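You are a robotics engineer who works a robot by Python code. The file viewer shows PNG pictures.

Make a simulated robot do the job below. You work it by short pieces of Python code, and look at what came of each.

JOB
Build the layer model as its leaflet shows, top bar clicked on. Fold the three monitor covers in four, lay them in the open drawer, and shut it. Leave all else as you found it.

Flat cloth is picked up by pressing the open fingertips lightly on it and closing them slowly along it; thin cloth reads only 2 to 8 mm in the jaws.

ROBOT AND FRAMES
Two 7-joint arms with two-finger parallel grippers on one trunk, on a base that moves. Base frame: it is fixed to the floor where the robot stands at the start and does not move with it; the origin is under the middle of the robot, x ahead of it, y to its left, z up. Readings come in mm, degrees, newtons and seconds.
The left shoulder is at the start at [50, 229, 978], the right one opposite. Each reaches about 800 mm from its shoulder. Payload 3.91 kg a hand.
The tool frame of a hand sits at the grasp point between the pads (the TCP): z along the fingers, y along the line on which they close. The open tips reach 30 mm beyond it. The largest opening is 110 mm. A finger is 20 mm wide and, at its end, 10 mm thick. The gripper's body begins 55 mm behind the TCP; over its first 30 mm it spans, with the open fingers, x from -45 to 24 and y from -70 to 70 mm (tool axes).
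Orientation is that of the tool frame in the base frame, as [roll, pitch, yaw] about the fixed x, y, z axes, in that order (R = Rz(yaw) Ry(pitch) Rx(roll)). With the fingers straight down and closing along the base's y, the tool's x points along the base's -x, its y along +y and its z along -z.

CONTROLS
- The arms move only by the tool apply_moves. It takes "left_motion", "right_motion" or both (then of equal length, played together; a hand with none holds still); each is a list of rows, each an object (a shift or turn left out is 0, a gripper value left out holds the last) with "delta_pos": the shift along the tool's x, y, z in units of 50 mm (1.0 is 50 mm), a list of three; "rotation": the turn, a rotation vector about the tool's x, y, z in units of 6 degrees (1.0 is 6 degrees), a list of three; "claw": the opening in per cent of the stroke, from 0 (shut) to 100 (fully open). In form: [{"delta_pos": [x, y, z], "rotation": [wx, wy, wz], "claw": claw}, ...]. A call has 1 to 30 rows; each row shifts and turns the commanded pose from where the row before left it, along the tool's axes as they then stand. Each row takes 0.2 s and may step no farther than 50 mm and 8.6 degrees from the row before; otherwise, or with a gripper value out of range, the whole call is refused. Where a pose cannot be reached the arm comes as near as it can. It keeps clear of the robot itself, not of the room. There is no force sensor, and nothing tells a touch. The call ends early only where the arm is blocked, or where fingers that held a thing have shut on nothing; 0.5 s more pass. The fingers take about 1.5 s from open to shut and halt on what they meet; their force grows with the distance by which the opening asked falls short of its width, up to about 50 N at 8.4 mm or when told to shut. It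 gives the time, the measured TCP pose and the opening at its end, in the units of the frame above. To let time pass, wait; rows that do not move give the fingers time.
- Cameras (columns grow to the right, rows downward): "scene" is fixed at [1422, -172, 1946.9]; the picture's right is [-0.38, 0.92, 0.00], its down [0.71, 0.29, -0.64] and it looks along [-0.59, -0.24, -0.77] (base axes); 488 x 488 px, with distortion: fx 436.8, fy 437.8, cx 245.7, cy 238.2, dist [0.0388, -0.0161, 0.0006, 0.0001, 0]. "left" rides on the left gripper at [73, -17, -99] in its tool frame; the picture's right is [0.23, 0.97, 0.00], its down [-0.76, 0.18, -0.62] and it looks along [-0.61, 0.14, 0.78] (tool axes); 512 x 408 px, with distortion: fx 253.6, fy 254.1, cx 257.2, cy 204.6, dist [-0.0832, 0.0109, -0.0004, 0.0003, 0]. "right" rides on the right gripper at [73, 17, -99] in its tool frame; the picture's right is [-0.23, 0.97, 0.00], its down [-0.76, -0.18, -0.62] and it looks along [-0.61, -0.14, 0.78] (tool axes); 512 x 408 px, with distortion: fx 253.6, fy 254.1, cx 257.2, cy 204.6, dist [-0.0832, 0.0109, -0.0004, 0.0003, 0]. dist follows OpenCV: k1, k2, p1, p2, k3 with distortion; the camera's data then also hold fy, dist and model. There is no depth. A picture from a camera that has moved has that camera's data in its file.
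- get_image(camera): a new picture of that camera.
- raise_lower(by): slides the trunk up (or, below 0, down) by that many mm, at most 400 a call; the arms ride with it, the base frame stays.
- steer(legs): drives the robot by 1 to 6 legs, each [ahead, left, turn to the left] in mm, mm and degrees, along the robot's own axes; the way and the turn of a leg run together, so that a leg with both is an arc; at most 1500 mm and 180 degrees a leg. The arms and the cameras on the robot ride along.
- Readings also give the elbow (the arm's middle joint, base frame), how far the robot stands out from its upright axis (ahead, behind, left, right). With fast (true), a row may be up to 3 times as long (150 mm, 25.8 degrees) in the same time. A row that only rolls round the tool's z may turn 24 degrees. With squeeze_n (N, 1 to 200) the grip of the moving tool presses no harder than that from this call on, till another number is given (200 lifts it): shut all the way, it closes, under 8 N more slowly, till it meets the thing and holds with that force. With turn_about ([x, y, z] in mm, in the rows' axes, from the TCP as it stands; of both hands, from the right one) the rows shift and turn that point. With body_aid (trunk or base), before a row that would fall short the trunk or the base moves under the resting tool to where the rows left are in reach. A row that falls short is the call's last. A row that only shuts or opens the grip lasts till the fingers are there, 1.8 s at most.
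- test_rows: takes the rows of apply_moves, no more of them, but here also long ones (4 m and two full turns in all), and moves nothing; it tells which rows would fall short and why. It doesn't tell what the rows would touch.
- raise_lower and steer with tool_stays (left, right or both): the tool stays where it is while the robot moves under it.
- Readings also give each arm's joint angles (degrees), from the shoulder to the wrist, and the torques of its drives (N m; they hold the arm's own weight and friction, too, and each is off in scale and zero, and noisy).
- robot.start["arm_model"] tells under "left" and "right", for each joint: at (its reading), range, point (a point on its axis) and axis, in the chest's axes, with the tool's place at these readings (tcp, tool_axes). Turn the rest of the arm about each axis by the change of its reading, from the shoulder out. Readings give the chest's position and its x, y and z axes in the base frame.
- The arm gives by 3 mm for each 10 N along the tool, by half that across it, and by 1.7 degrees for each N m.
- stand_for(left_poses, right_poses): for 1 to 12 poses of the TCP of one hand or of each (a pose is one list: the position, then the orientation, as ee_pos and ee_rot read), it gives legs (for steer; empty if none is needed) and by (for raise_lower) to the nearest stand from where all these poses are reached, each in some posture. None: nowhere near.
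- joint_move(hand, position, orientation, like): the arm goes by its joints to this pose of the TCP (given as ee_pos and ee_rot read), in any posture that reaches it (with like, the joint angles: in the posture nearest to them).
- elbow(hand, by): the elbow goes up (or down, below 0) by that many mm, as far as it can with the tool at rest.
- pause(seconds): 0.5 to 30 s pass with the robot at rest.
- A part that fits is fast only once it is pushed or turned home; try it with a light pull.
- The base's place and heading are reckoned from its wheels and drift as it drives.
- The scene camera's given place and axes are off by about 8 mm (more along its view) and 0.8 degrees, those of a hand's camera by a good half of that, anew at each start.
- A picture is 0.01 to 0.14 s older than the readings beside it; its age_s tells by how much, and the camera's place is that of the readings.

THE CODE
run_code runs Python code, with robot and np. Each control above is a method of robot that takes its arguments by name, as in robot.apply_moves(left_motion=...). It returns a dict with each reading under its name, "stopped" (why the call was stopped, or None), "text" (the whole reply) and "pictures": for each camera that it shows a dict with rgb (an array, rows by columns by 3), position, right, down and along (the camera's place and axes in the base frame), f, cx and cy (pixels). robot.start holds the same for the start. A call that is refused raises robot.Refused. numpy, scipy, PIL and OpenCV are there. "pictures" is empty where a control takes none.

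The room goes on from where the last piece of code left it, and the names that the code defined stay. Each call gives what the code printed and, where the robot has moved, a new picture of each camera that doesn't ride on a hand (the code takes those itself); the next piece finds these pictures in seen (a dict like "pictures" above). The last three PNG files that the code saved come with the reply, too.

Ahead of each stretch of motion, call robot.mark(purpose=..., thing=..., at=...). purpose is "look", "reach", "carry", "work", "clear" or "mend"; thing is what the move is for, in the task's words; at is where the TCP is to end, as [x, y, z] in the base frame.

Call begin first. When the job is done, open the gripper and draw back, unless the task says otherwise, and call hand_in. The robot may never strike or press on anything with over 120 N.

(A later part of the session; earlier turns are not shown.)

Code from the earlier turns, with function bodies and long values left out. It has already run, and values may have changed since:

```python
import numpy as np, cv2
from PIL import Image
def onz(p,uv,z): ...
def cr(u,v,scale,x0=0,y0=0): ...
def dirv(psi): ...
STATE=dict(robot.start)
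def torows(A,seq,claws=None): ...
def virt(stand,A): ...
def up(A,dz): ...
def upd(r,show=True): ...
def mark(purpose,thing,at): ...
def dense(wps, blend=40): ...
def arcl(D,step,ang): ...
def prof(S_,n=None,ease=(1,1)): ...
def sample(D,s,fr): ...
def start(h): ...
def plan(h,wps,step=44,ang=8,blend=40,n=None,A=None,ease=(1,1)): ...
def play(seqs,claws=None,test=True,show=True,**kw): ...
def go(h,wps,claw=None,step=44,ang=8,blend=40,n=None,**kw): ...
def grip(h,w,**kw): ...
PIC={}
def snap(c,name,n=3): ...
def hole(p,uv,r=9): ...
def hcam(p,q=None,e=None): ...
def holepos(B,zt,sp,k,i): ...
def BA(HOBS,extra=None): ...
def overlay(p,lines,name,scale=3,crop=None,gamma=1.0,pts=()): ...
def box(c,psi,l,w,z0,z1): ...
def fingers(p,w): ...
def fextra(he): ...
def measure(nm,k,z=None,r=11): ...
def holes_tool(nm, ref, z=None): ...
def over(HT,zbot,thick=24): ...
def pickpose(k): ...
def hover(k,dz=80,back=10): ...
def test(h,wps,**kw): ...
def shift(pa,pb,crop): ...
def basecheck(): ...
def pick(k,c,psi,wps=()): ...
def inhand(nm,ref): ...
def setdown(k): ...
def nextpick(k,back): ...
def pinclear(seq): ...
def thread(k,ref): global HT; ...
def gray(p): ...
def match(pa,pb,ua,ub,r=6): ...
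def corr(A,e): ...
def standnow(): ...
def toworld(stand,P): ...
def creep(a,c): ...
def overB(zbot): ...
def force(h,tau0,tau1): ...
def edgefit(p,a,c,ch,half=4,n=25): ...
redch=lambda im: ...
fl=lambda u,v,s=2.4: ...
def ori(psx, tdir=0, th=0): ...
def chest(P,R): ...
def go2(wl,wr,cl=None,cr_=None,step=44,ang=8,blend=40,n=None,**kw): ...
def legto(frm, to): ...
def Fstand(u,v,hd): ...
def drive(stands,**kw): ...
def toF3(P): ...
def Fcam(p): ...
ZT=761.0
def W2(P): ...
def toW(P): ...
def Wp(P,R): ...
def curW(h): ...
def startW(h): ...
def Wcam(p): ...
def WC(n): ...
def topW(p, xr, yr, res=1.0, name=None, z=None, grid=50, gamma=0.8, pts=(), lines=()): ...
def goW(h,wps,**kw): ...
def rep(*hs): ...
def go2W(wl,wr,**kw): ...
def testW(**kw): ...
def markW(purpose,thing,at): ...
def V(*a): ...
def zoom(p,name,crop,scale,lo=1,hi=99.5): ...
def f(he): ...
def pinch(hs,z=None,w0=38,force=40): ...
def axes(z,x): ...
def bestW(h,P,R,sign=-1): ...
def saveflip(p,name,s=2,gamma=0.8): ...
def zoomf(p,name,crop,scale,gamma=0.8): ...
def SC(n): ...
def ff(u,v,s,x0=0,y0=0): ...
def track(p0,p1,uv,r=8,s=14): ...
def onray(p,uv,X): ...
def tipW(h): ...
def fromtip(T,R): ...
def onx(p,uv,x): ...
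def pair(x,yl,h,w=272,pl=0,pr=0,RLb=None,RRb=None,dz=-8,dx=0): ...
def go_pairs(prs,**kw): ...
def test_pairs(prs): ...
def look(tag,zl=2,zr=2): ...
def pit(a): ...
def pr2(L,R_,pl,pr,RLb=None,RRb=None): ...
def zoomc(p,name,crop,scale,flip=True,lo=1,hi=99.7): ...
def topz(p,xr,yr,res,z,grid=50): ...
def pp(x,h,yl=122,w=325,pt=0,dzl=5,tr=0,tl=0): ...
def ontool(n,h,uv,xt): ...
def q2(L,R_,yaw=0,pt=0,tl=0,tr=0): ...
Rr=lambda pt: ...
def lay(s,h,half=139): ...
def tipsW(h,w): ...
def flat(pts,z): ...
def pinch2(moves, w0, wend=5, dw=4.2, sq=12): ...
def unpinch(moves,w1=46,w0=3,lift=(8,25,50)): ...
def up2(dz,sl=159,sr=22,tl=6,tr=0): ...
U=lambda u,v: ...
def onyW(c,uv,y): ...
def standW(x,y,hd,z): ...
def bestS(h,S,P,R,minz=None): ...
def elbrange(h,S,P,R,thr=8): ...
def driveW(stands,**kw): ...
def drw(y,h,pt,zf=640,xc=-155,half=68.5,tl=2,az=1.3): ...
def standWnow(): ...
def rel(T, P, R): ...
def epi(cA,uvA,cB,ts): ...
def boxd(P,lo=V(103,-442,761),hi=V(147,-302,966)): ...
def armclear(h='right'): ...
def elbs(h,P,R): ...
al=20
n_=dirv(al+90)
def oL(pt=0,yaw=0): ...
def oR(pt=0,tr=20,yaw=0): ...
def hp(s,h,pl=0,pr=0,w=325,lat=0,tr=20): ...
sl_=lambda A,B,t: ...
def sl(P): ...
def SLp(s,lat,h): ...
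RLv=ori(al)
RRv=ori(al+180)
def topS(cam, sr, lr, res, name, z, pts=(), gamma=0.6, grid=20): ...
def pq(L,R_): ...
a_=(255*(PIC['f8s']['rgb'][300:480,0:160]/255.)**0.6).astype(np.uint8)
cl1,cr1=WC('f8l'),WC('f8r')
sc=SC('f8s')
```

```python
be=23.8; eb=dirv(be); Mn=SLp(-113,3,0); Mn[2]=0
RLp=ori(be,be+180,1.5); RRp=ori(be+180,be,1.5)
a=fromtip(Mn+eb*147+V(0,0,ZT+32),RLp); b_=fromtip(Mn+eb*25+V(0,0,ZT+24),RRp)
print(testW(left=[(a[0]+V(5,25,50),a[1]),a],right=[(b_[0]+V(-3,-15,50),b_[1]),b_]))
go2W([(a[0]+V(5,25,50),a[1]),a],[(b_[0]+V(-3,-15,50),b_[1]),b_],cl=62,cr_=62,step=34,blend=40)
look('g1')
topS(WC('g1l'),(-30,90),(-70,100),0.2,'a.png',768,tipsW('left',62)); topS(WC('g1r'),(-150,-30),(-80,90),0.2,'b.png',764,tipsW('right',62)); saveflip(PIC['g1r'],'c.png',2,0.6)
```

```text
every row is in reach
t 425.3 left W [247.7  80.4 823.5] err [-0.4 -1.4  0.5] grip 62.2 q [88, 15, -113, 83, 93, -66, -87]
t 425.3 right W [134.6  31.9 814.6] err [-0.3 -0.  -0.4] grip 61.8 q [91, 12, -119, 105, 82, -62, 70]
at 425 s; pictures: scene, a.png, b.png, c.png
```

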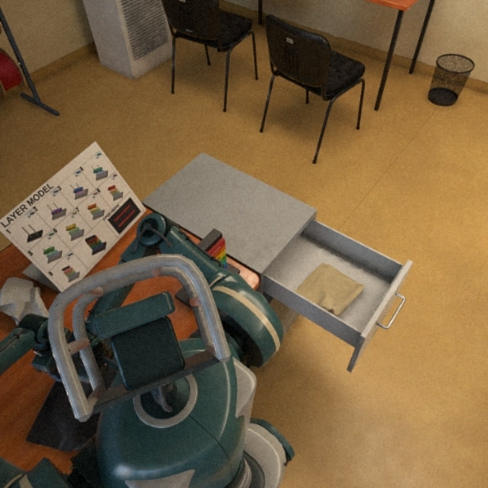

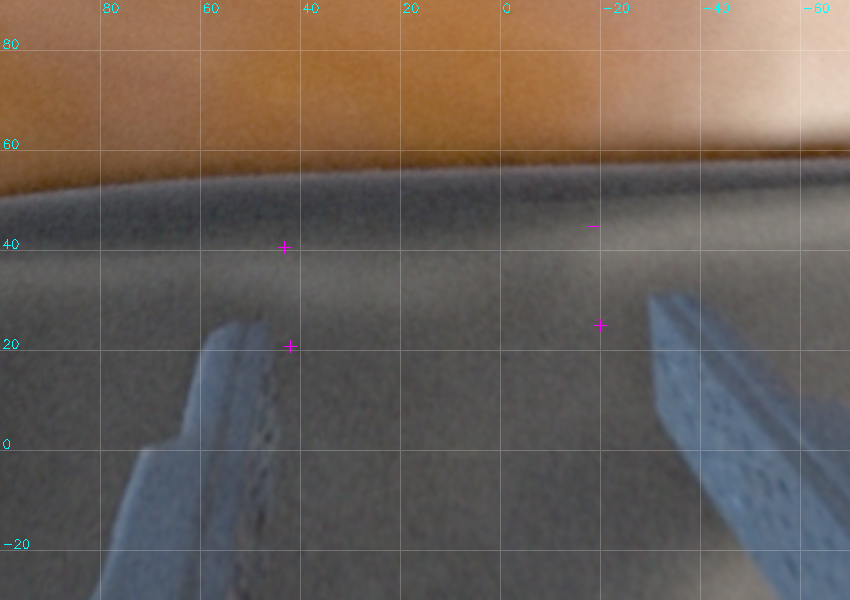

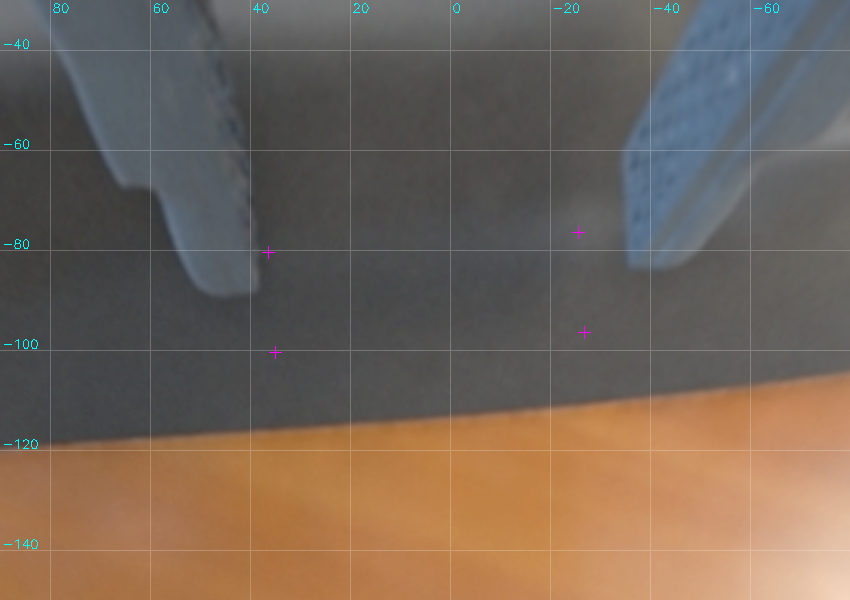

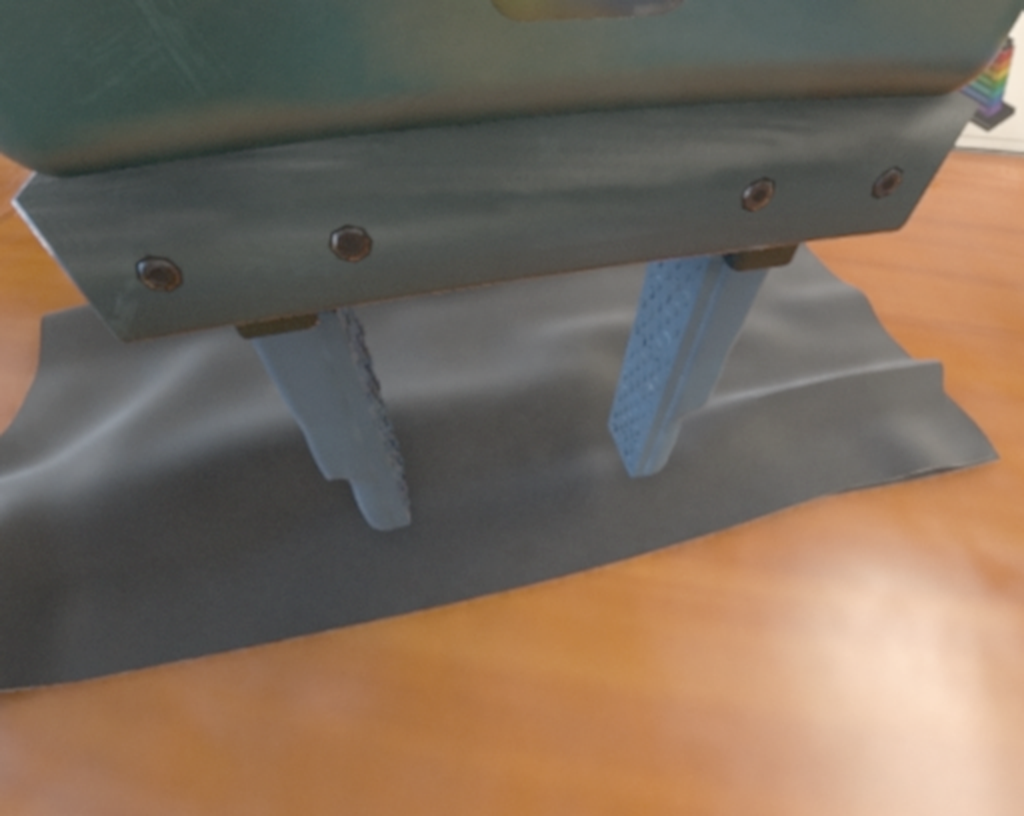

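```python
go2W([fromtip(Mn+eb*147+V(0,0,ZT+2.8),RLp)],[fromtip(Mn+eb*25+V(0,0,ZT-2.4),RRp)],n=3)
def ridge(hs,w0,sq=25,ease=1.3,dw=4.2):
    ws=list(np.arange(w0-dw,5,-dw))+[0,0,0]; n=len(ws); seqs={}
    for h in hs:
        P,R=startW(h); seqs[h]=[Wp(P+V(0,0,0.02*(i+1)+ease*np.clip((i-(n-7))/5,0,1)),R) for i in range(n)]
    play(seqs,{h:ws for h in hs},test=False,show=False,squeeze_n=sq); rep(*hs)
ez=[curW(h)[0][2]-startW(h)[0][2] for h in ('left','right')]; print(ez)
if min(ez)>2:
    ridge(('left','right'),62)
    look('g2'); saveflip(PIC['g2r'],'a.png',2,0.6); saveflip(PIC['g2l'],'b.png',2,0.6); rep('left','right')
```

```text
t 426.3 left W [247.7  79.9 796.6] err [-0.4 -1.9  2.8] grip 62.2 q [85, 14, -114, 80, 91, -64, -88]
t 426.3 right W [135.   31.8 791.1] err [ 0.1 -0.1  2.5] grip 62.2 q [89, 11, -121, 103, 80, -60, 70]
[np.float64(2.810280250733399), np.float64(2.510280250733331)]
t 432.2 left W [247.7  80.8 796.7] err [-0.3 -1.   1.3] grip 11.8 q [85, 14, -114, 80, 91, -64, -88]
t 432.2 right W [135.3  31.9 791.3] err [ 0.4 -0.1  1.1] grip 12.2 q [89, 11, -121, 103, 79, -60, 70]
t 432.2 left W [247.7  80.8 796.7] err [-0.3 -1.   1.3] grip 11.8 q [85, 14, -114, 80, 91, -64, -88]
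t 432.2 right W [135.3  31.9 791.3] err [ 0.4 -0.1  1.1] grip 12.2 q [89, 11, -121, 103, 79, -60, 70]
at 432 s; pictures: scene, c.png, a.png, b.png
```

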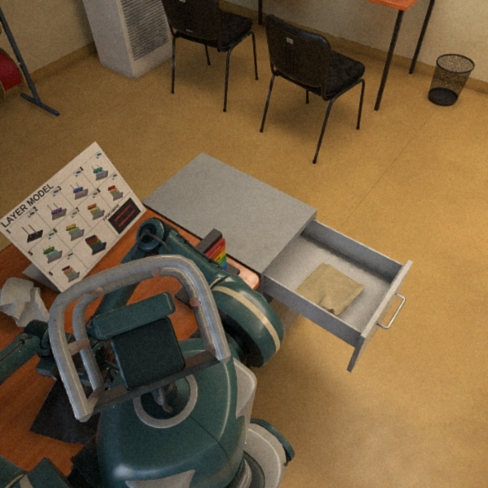

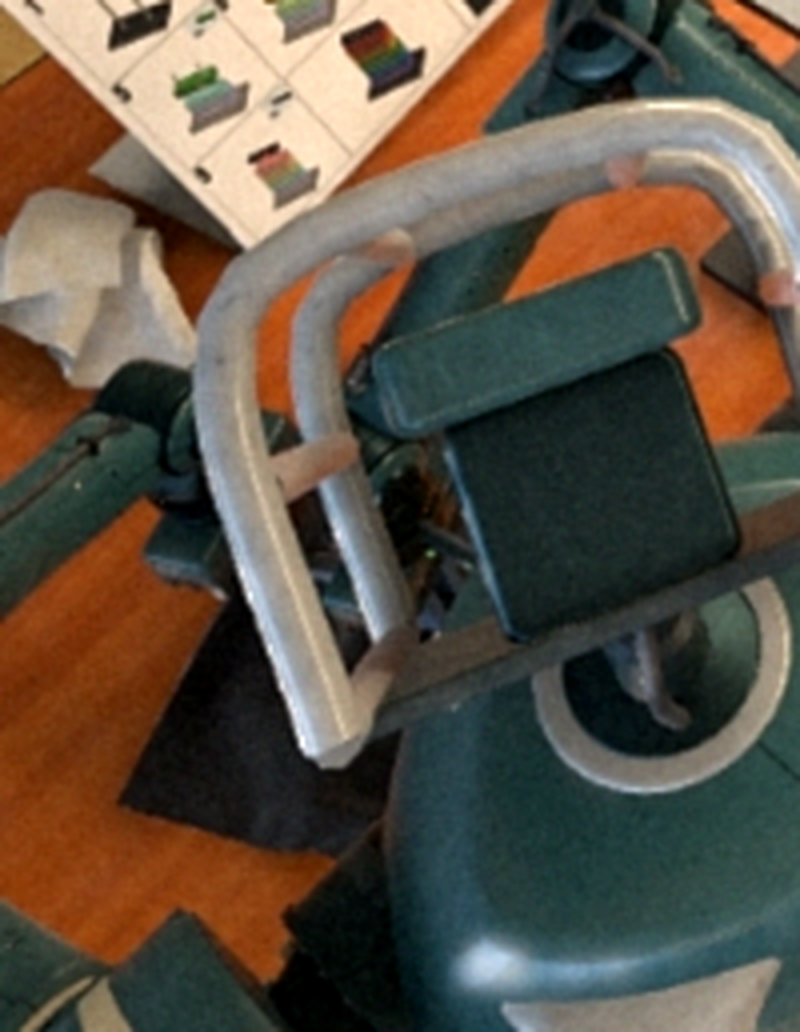

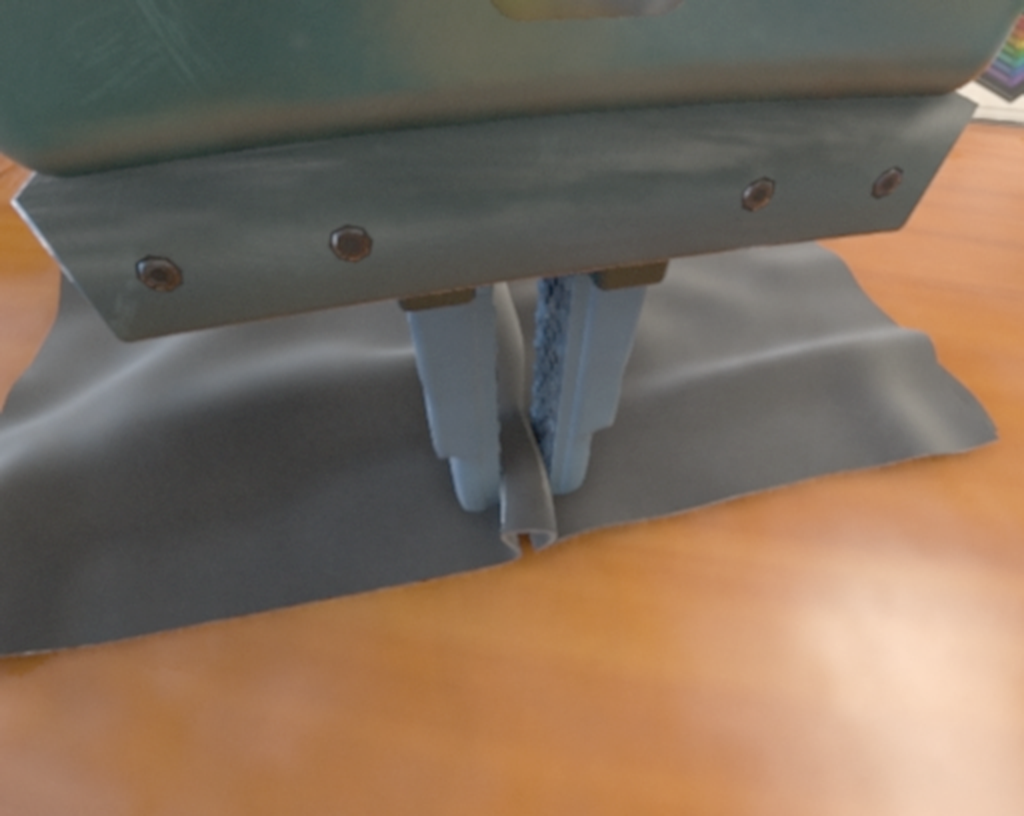

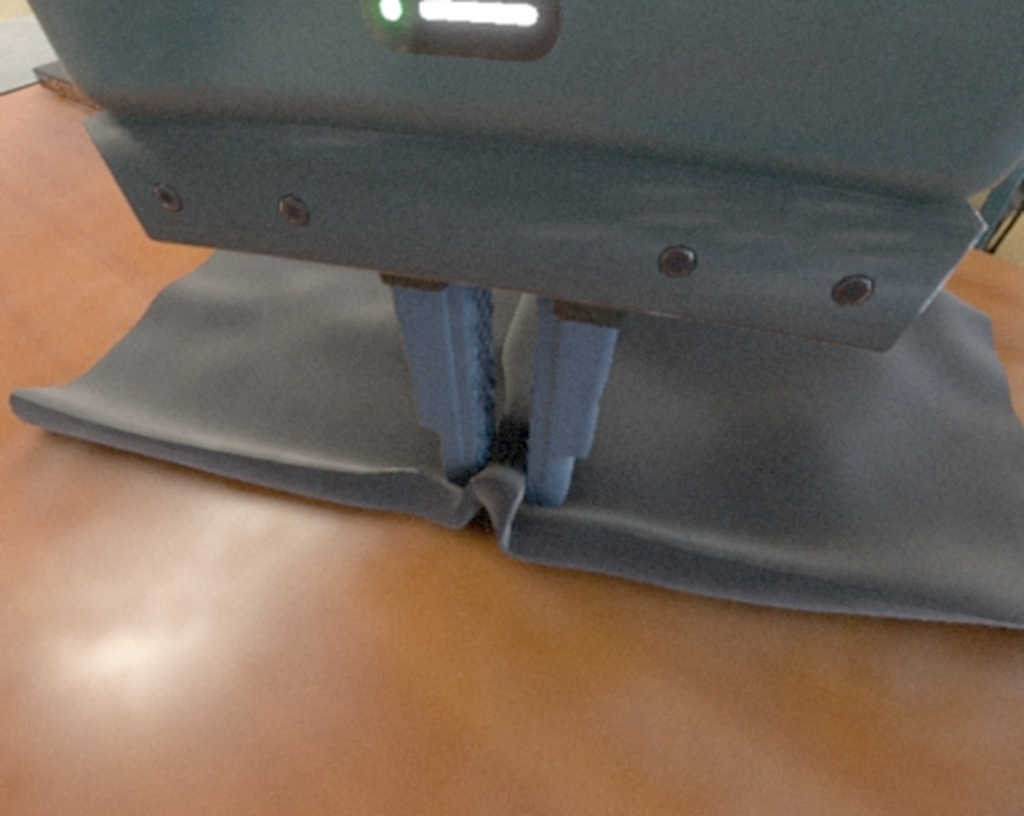

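```python
def up3(dz,tl=1.5): return fromtip(Mn+eb*147+V(0,0,ZT+5.5+dz),ori(be,be+180,tl)),fromtip(Mn+eb*25+V(0,0,ZT+0.3+dz),ori(be+180,be,tl))
markW('work','dark monitor cover: second fold by lifting its middle',(135,32,1000))
prs=[up3(z) for z in (-0.5,0,1,2.5,5)]
play({'left':[Wp(*a) for a,_ in prs],'right':[Wp(*b_) for _,b_ in prs]},{'left':0,'right':0},show=False,squeeze_n=48); rep('left','right')
if min(STATE['left_grip_width'],STATE['right_grip_width'])>1.4:
    go_pairs([up3(205,3)],step=22)
    robot.pause(seconds=1.0)
look('g3'); saveflip(PIC['g3r'],'a.png',2,0.6); saveflip(PIC['g3l'],'b.png',2,0.6); rep('left','right')
```

```text
t 433.5 left W [247.7  81.2 802.9] err [-0.3 -0.6  1.4] grip 3.3 q [86, 14, -115, 81, 92, -64, -88]
t 433.5 right W [134.4  31.7 795.9] err [-0.6 -0.3 -0.4] grip 9.6 q [89, 11, -120, 103, 80, -60, 70]
t 436.3 left W [ 248.2   81.2 1002. ] err [-0.5 -0.9  0.5] grip 3.3 q [105, 19, -103, 87, 108, -83, -89]
t 436.3 right W [135.3  31.2 995.6] err [ 1.1 -0.5 -0.7] grip 9.6 q [110, 18, -103, 112, 103, -76, 65]
t 436.3 left W [ 248.2   81.2 1002. ] err [-0.5 -0.9  0.5] grip 3.3 q [105, 19, -103, 87, 108, -83, -89]
t 436.3 right W [135.3  31.2 995.6] err [ 1.1 -0.5 -0.7] grip 9.6 q [110, 18, -103, 112, 103, -76, 65]
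at 438 s; pictures: scene, c.png, a.png, b.png
```

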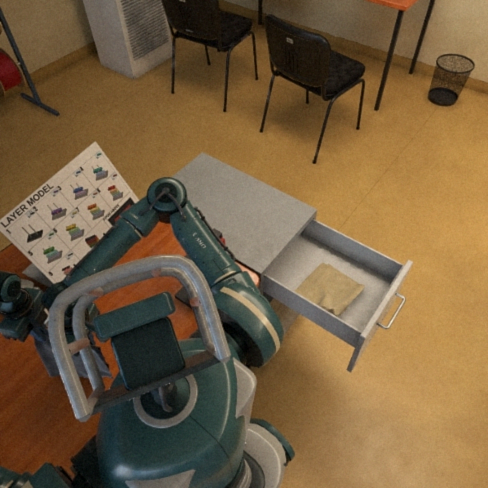

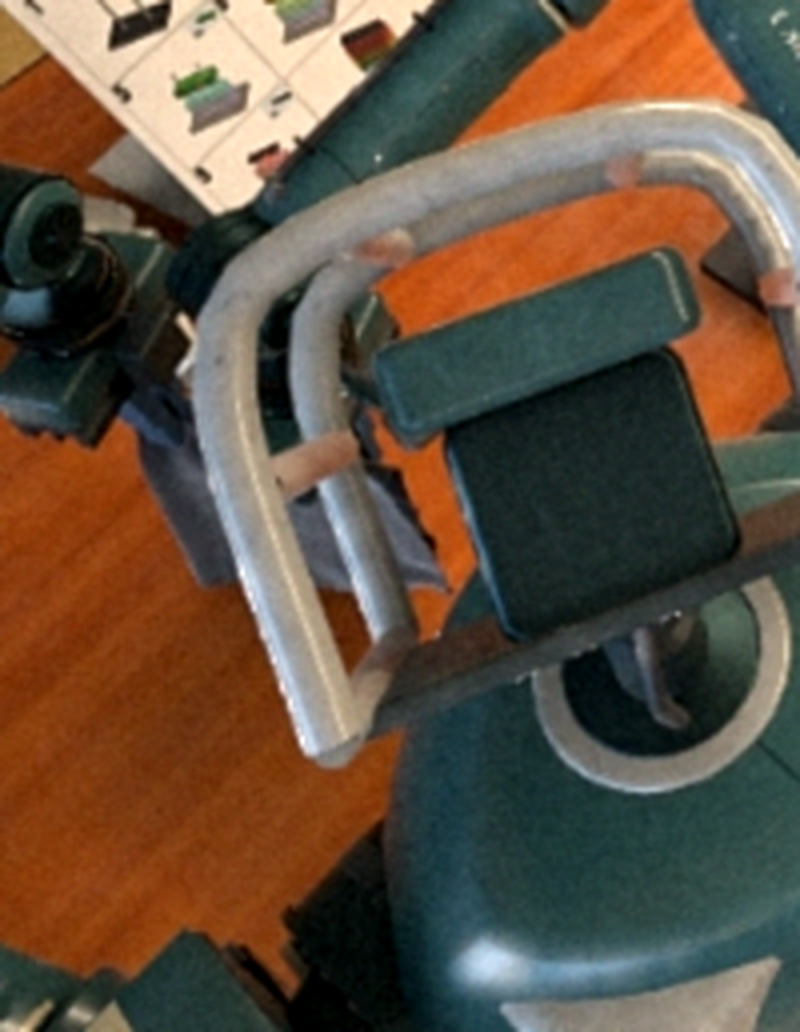

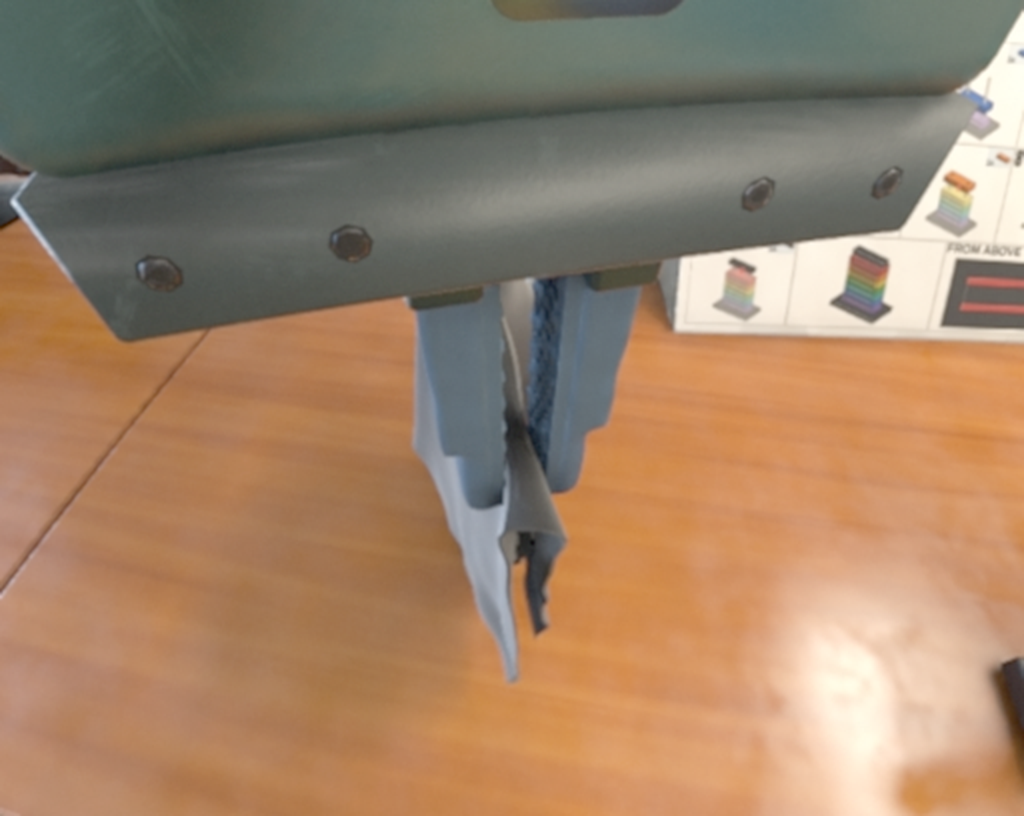

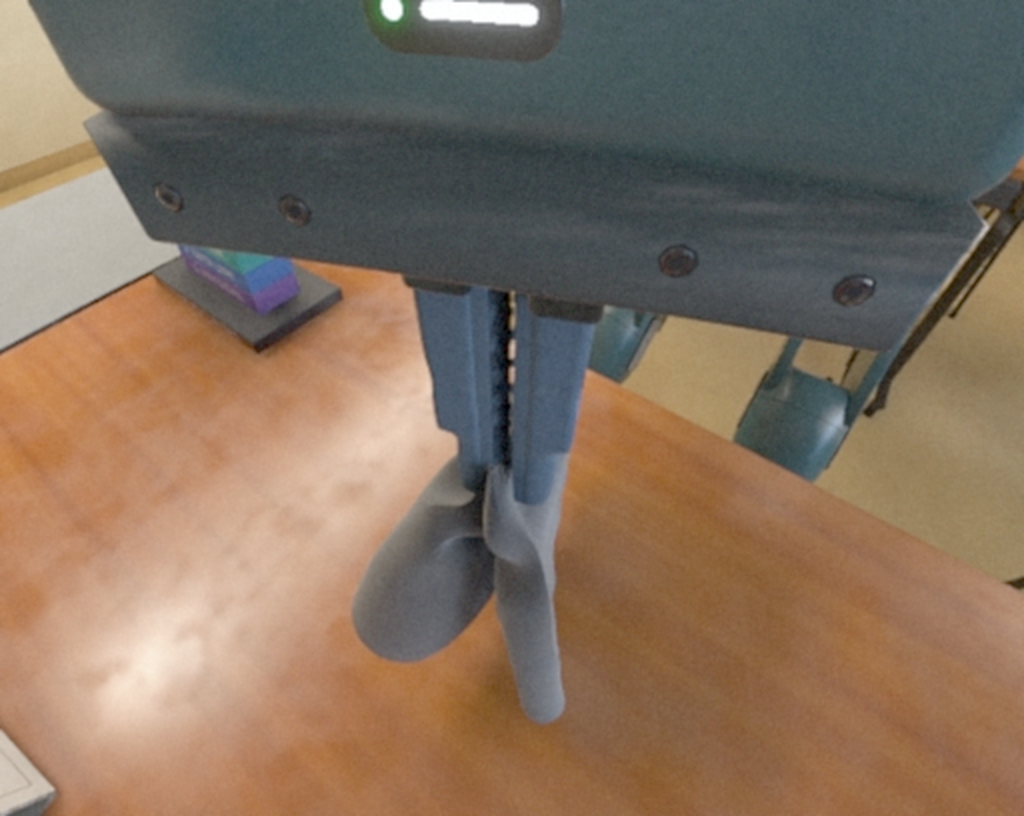

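```python
markW('carry','folded dark monitor cover to the drawer',(-290,-590,1000))
r=driveW([(-420,40,-25),(-395,-218,-73)])
print(curW('left')[0],curW('right')[0],STATE['left_grip_width'],STATE['right_grip_width'])
look('h1')
topW(WC('h1r'),(-450,100),(-950,-450),0.7,'c.png',z=730)
```

```text
legs [[-189.0, -56.0, -23.0], [217.0, -155.0, -48.0]]
t 441.7 None F [305.7 405.9] hd -158.7 [1036.5, -127.9, -172.3] [560.0, 300.0, 380.0, 360.0]
W stand [-394. -220. 1149.] -71.1
[-200.2 -653.3 1002.4] [-286.4 -563.9  994.8] 3.3 3.0
at 443 s; pictures: scene, a.png, b.png, c.png
```

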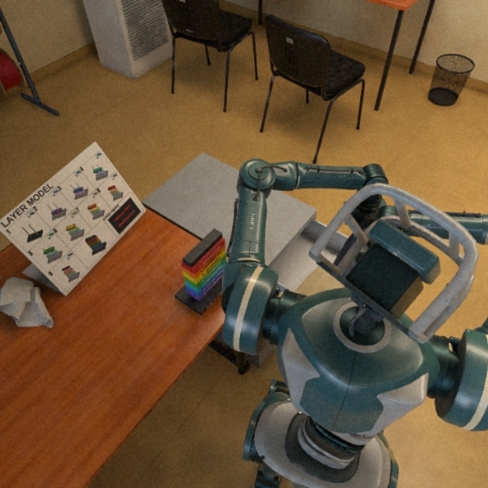

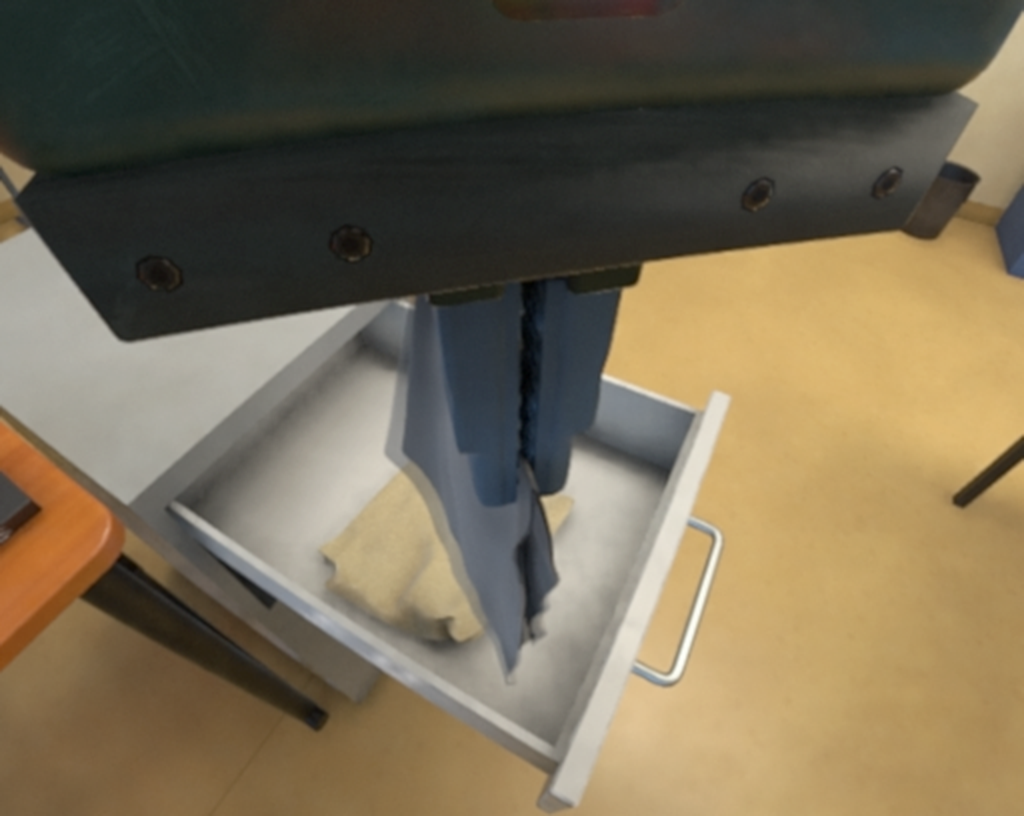

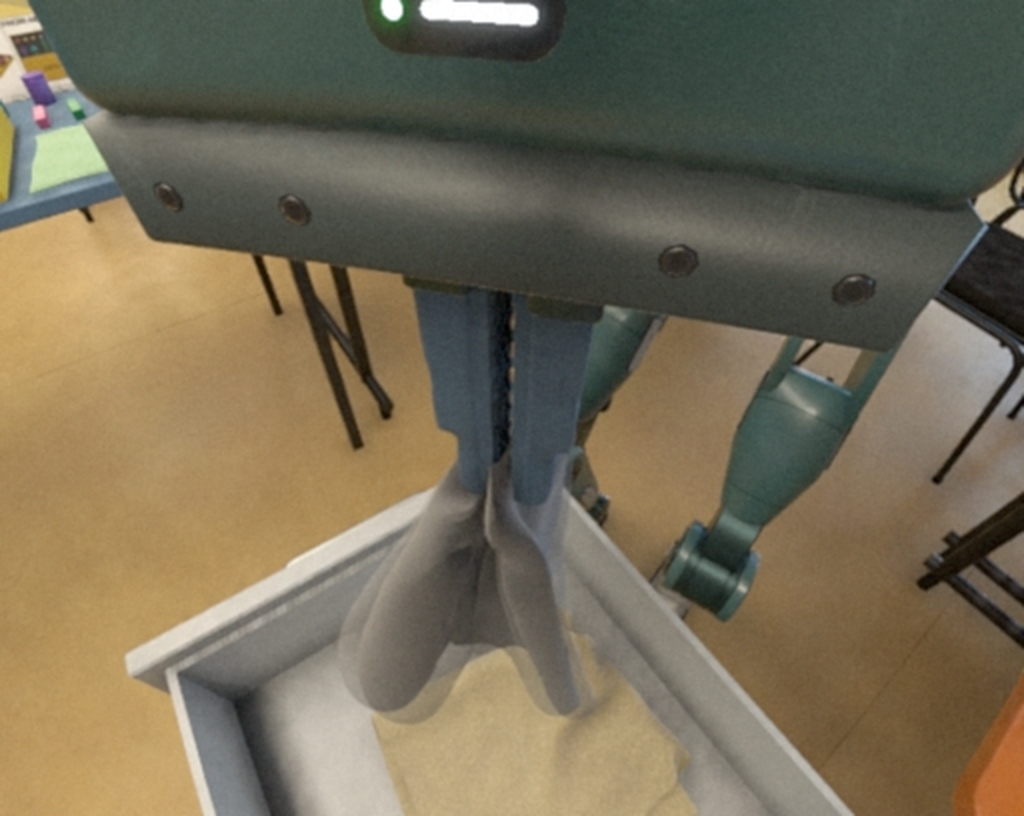

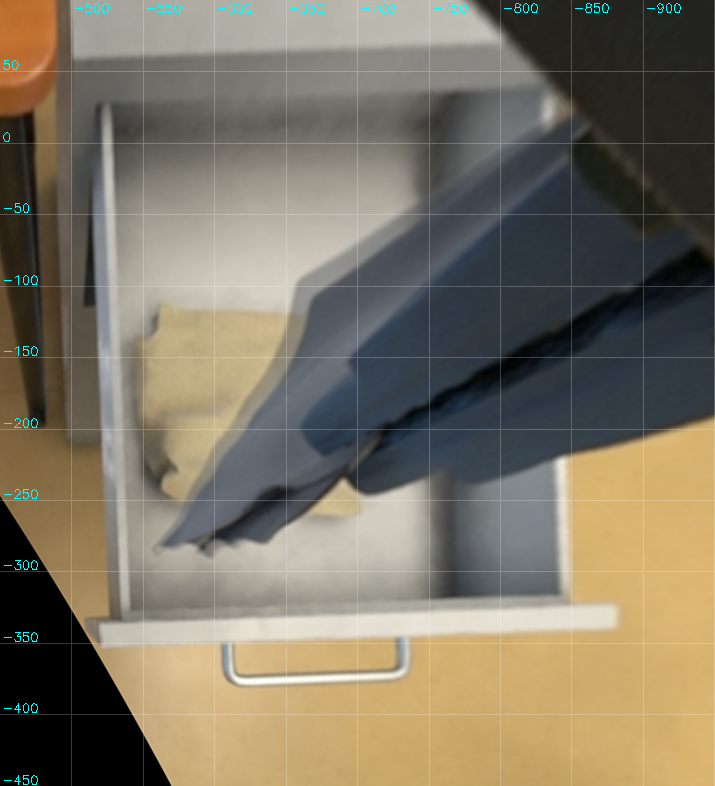

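```python
tl_,tr_=tipW('left'),tipW('right'); hf=np.linalg.norm((tl_-tr_)[:2])/2; print(tl_,tr_,hf,np.degrees(np.arctan2(*(tl_-tr_)[[1,0]])))
def D(y,h,pt,xc=-151,az=2.3,tl=2,half=None): return drw(y,h,pt,640,xc,61.2 if half is None else half,tl,az)
markW('carry','folded dark monitor cover into the drawer',(-212,-615,706))
go_pairs([D(-645,318,5,xc=-215,az=-31,tl=3),D(-690,302,12,xc=-180,az=-14,tl=3),D(-738,278,20,xc=-153,az=0),D(-760,235,25),D(-795,190,29)],step=30,ang=6,blend=40)
print(armclear('left'))
robot.pause(seconds=0.6)
look('h2'); saveflip(PIC['h2r'],'a.png',2,0.7); saveflip(PIC['h2l'],'b.png',2,0.7)
```

```text
[-201.2 -652.1  972.4] [-285.5 -564.9  964.8] 60.65484283114887 -45.968745047095766
t 446.3 left W [ -91.1 -777.9  860.4] err [-1.7  0.1 -0.8] grip 3.3 q [90, 23, -114, 74, 78, -43, -47]
t 446.3 right W [-214.5 -783.4  855.7] err [-0.7 -0.4 -0.5] grip 3.0 q [93, 2, -120, 69, 71, -60, 5]
(array([  33., -435., 1140.]), 177)
at 447 s; pictures: scene, c.png, a.png, b.png
```

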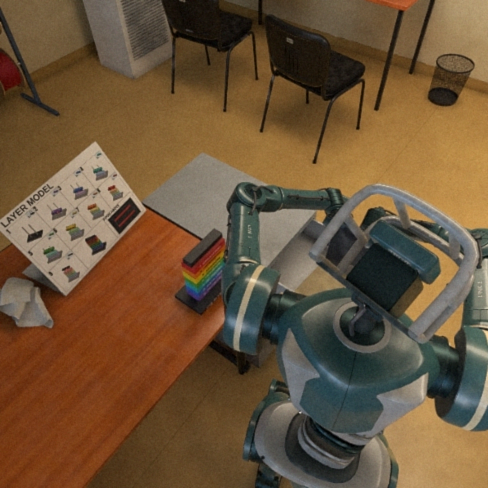

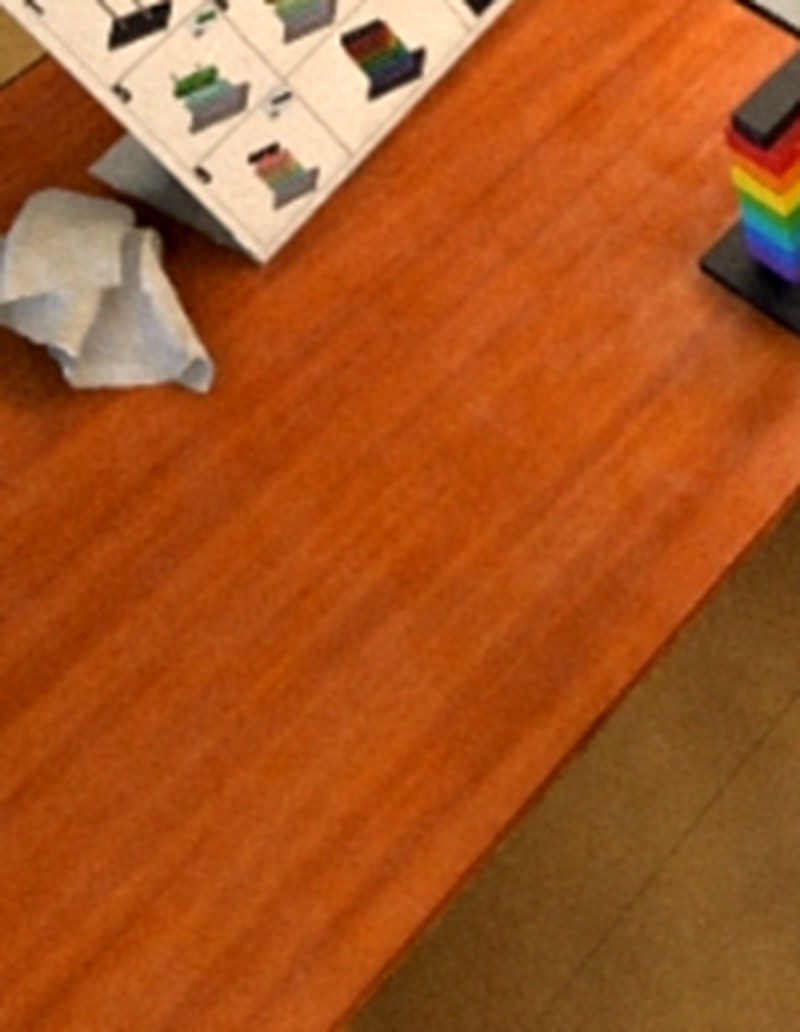

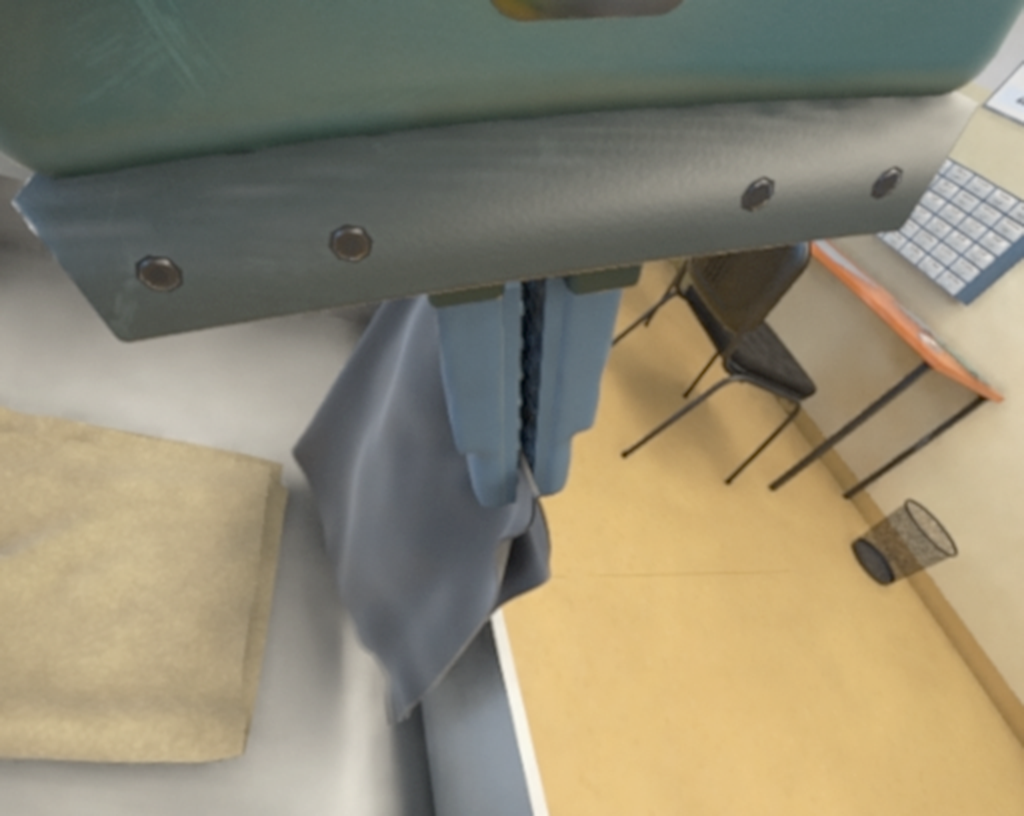

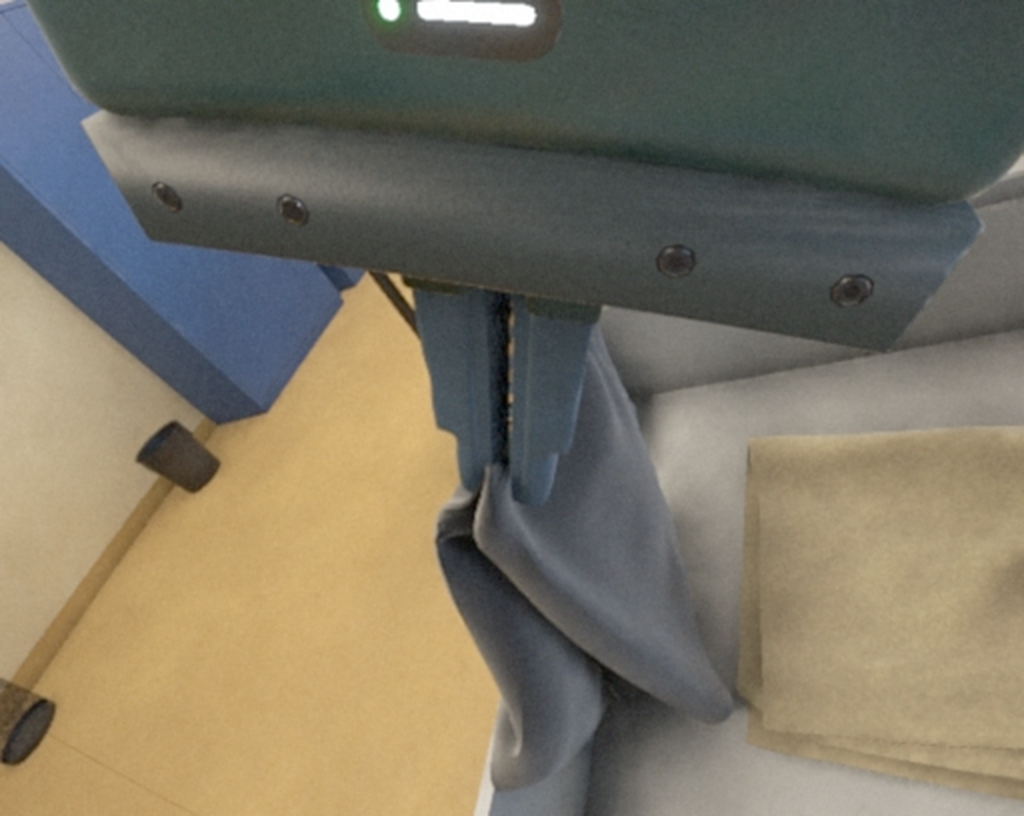

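```python
go_pairs([D(-795,176,30),D(-762,150,26),D(-710,113,18),D(-664,76,9),D(-628,47,2),D(-608,34,0)],step=20,ang=5,blend=20)
print(armclear('left'))
look('h3'); saveflip(PIC['h3r'],'a.png',2,0.7); saveflip(PIC['h3l'],'b.png',2,0.7)
```

```text
t 450.5 left W [ -89.8 -605.7  708.9] err [-1.  -0.2 -0.1] grip 3.3 q [79, 28, -121, 82, 85, -51, -49]
t 450.5 right W [-213.8 -611.   703.9] err [-0.6 -0.5 -0.1] grip 3.0 q [73, -1, -118, 69, 83, -56, 3]
(array([  52., -410., 1083.]), 105)
at 451 s; pictures: scene, c.png, a.png, b.png
```

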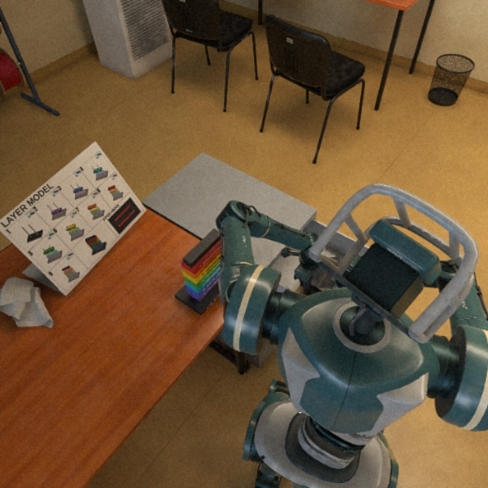

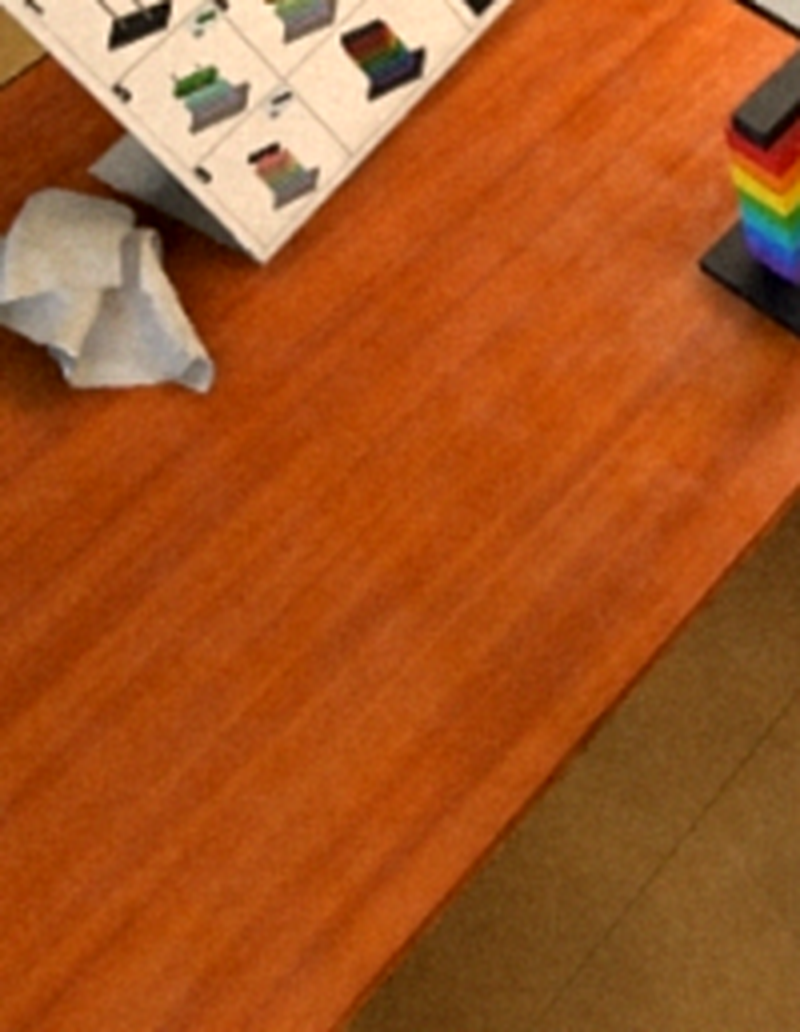

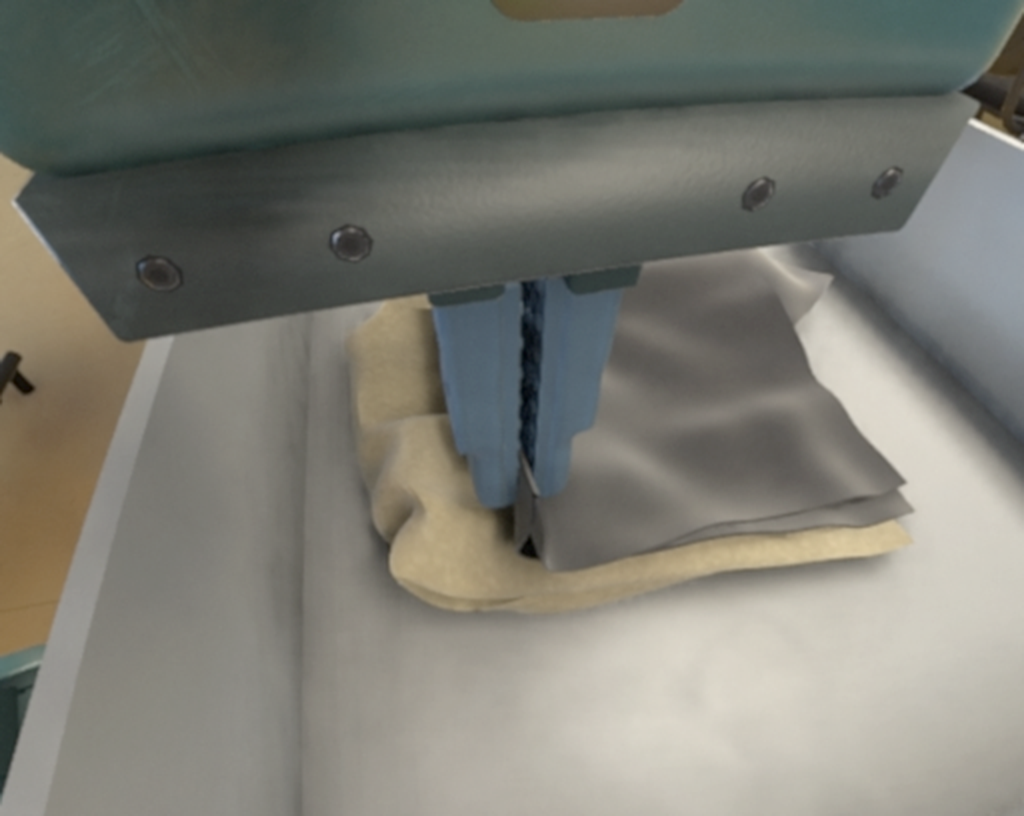

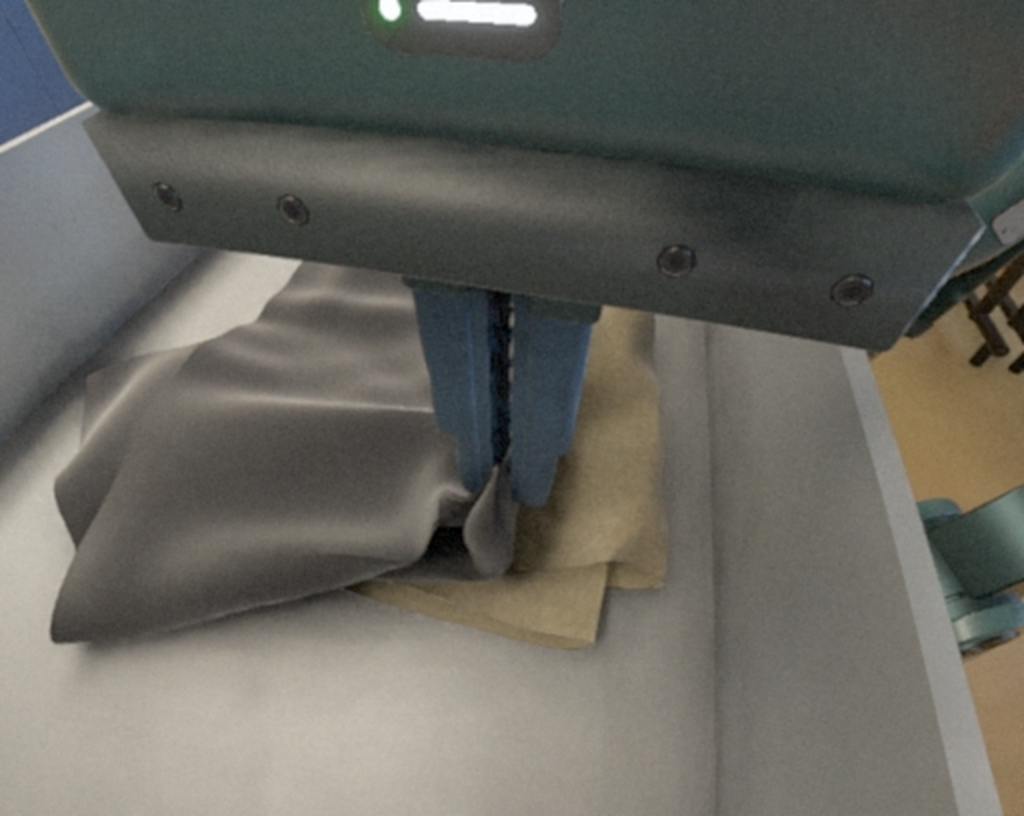

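```python
topW(WC('h3l'),(-280,20),(-860,-530),0.35,'a.png',z=650,gamma=0.6); topW(WC('h3r'),(-280,20),(-860,-530),0.35,'b.png',z=655,gamma=0.7)
zoomf(PIC['g3r'],'c.png',(190,130,310,350),4.5,0.6)
```

```text
at 451 s; pictures: a.png, b.png, c.png
```

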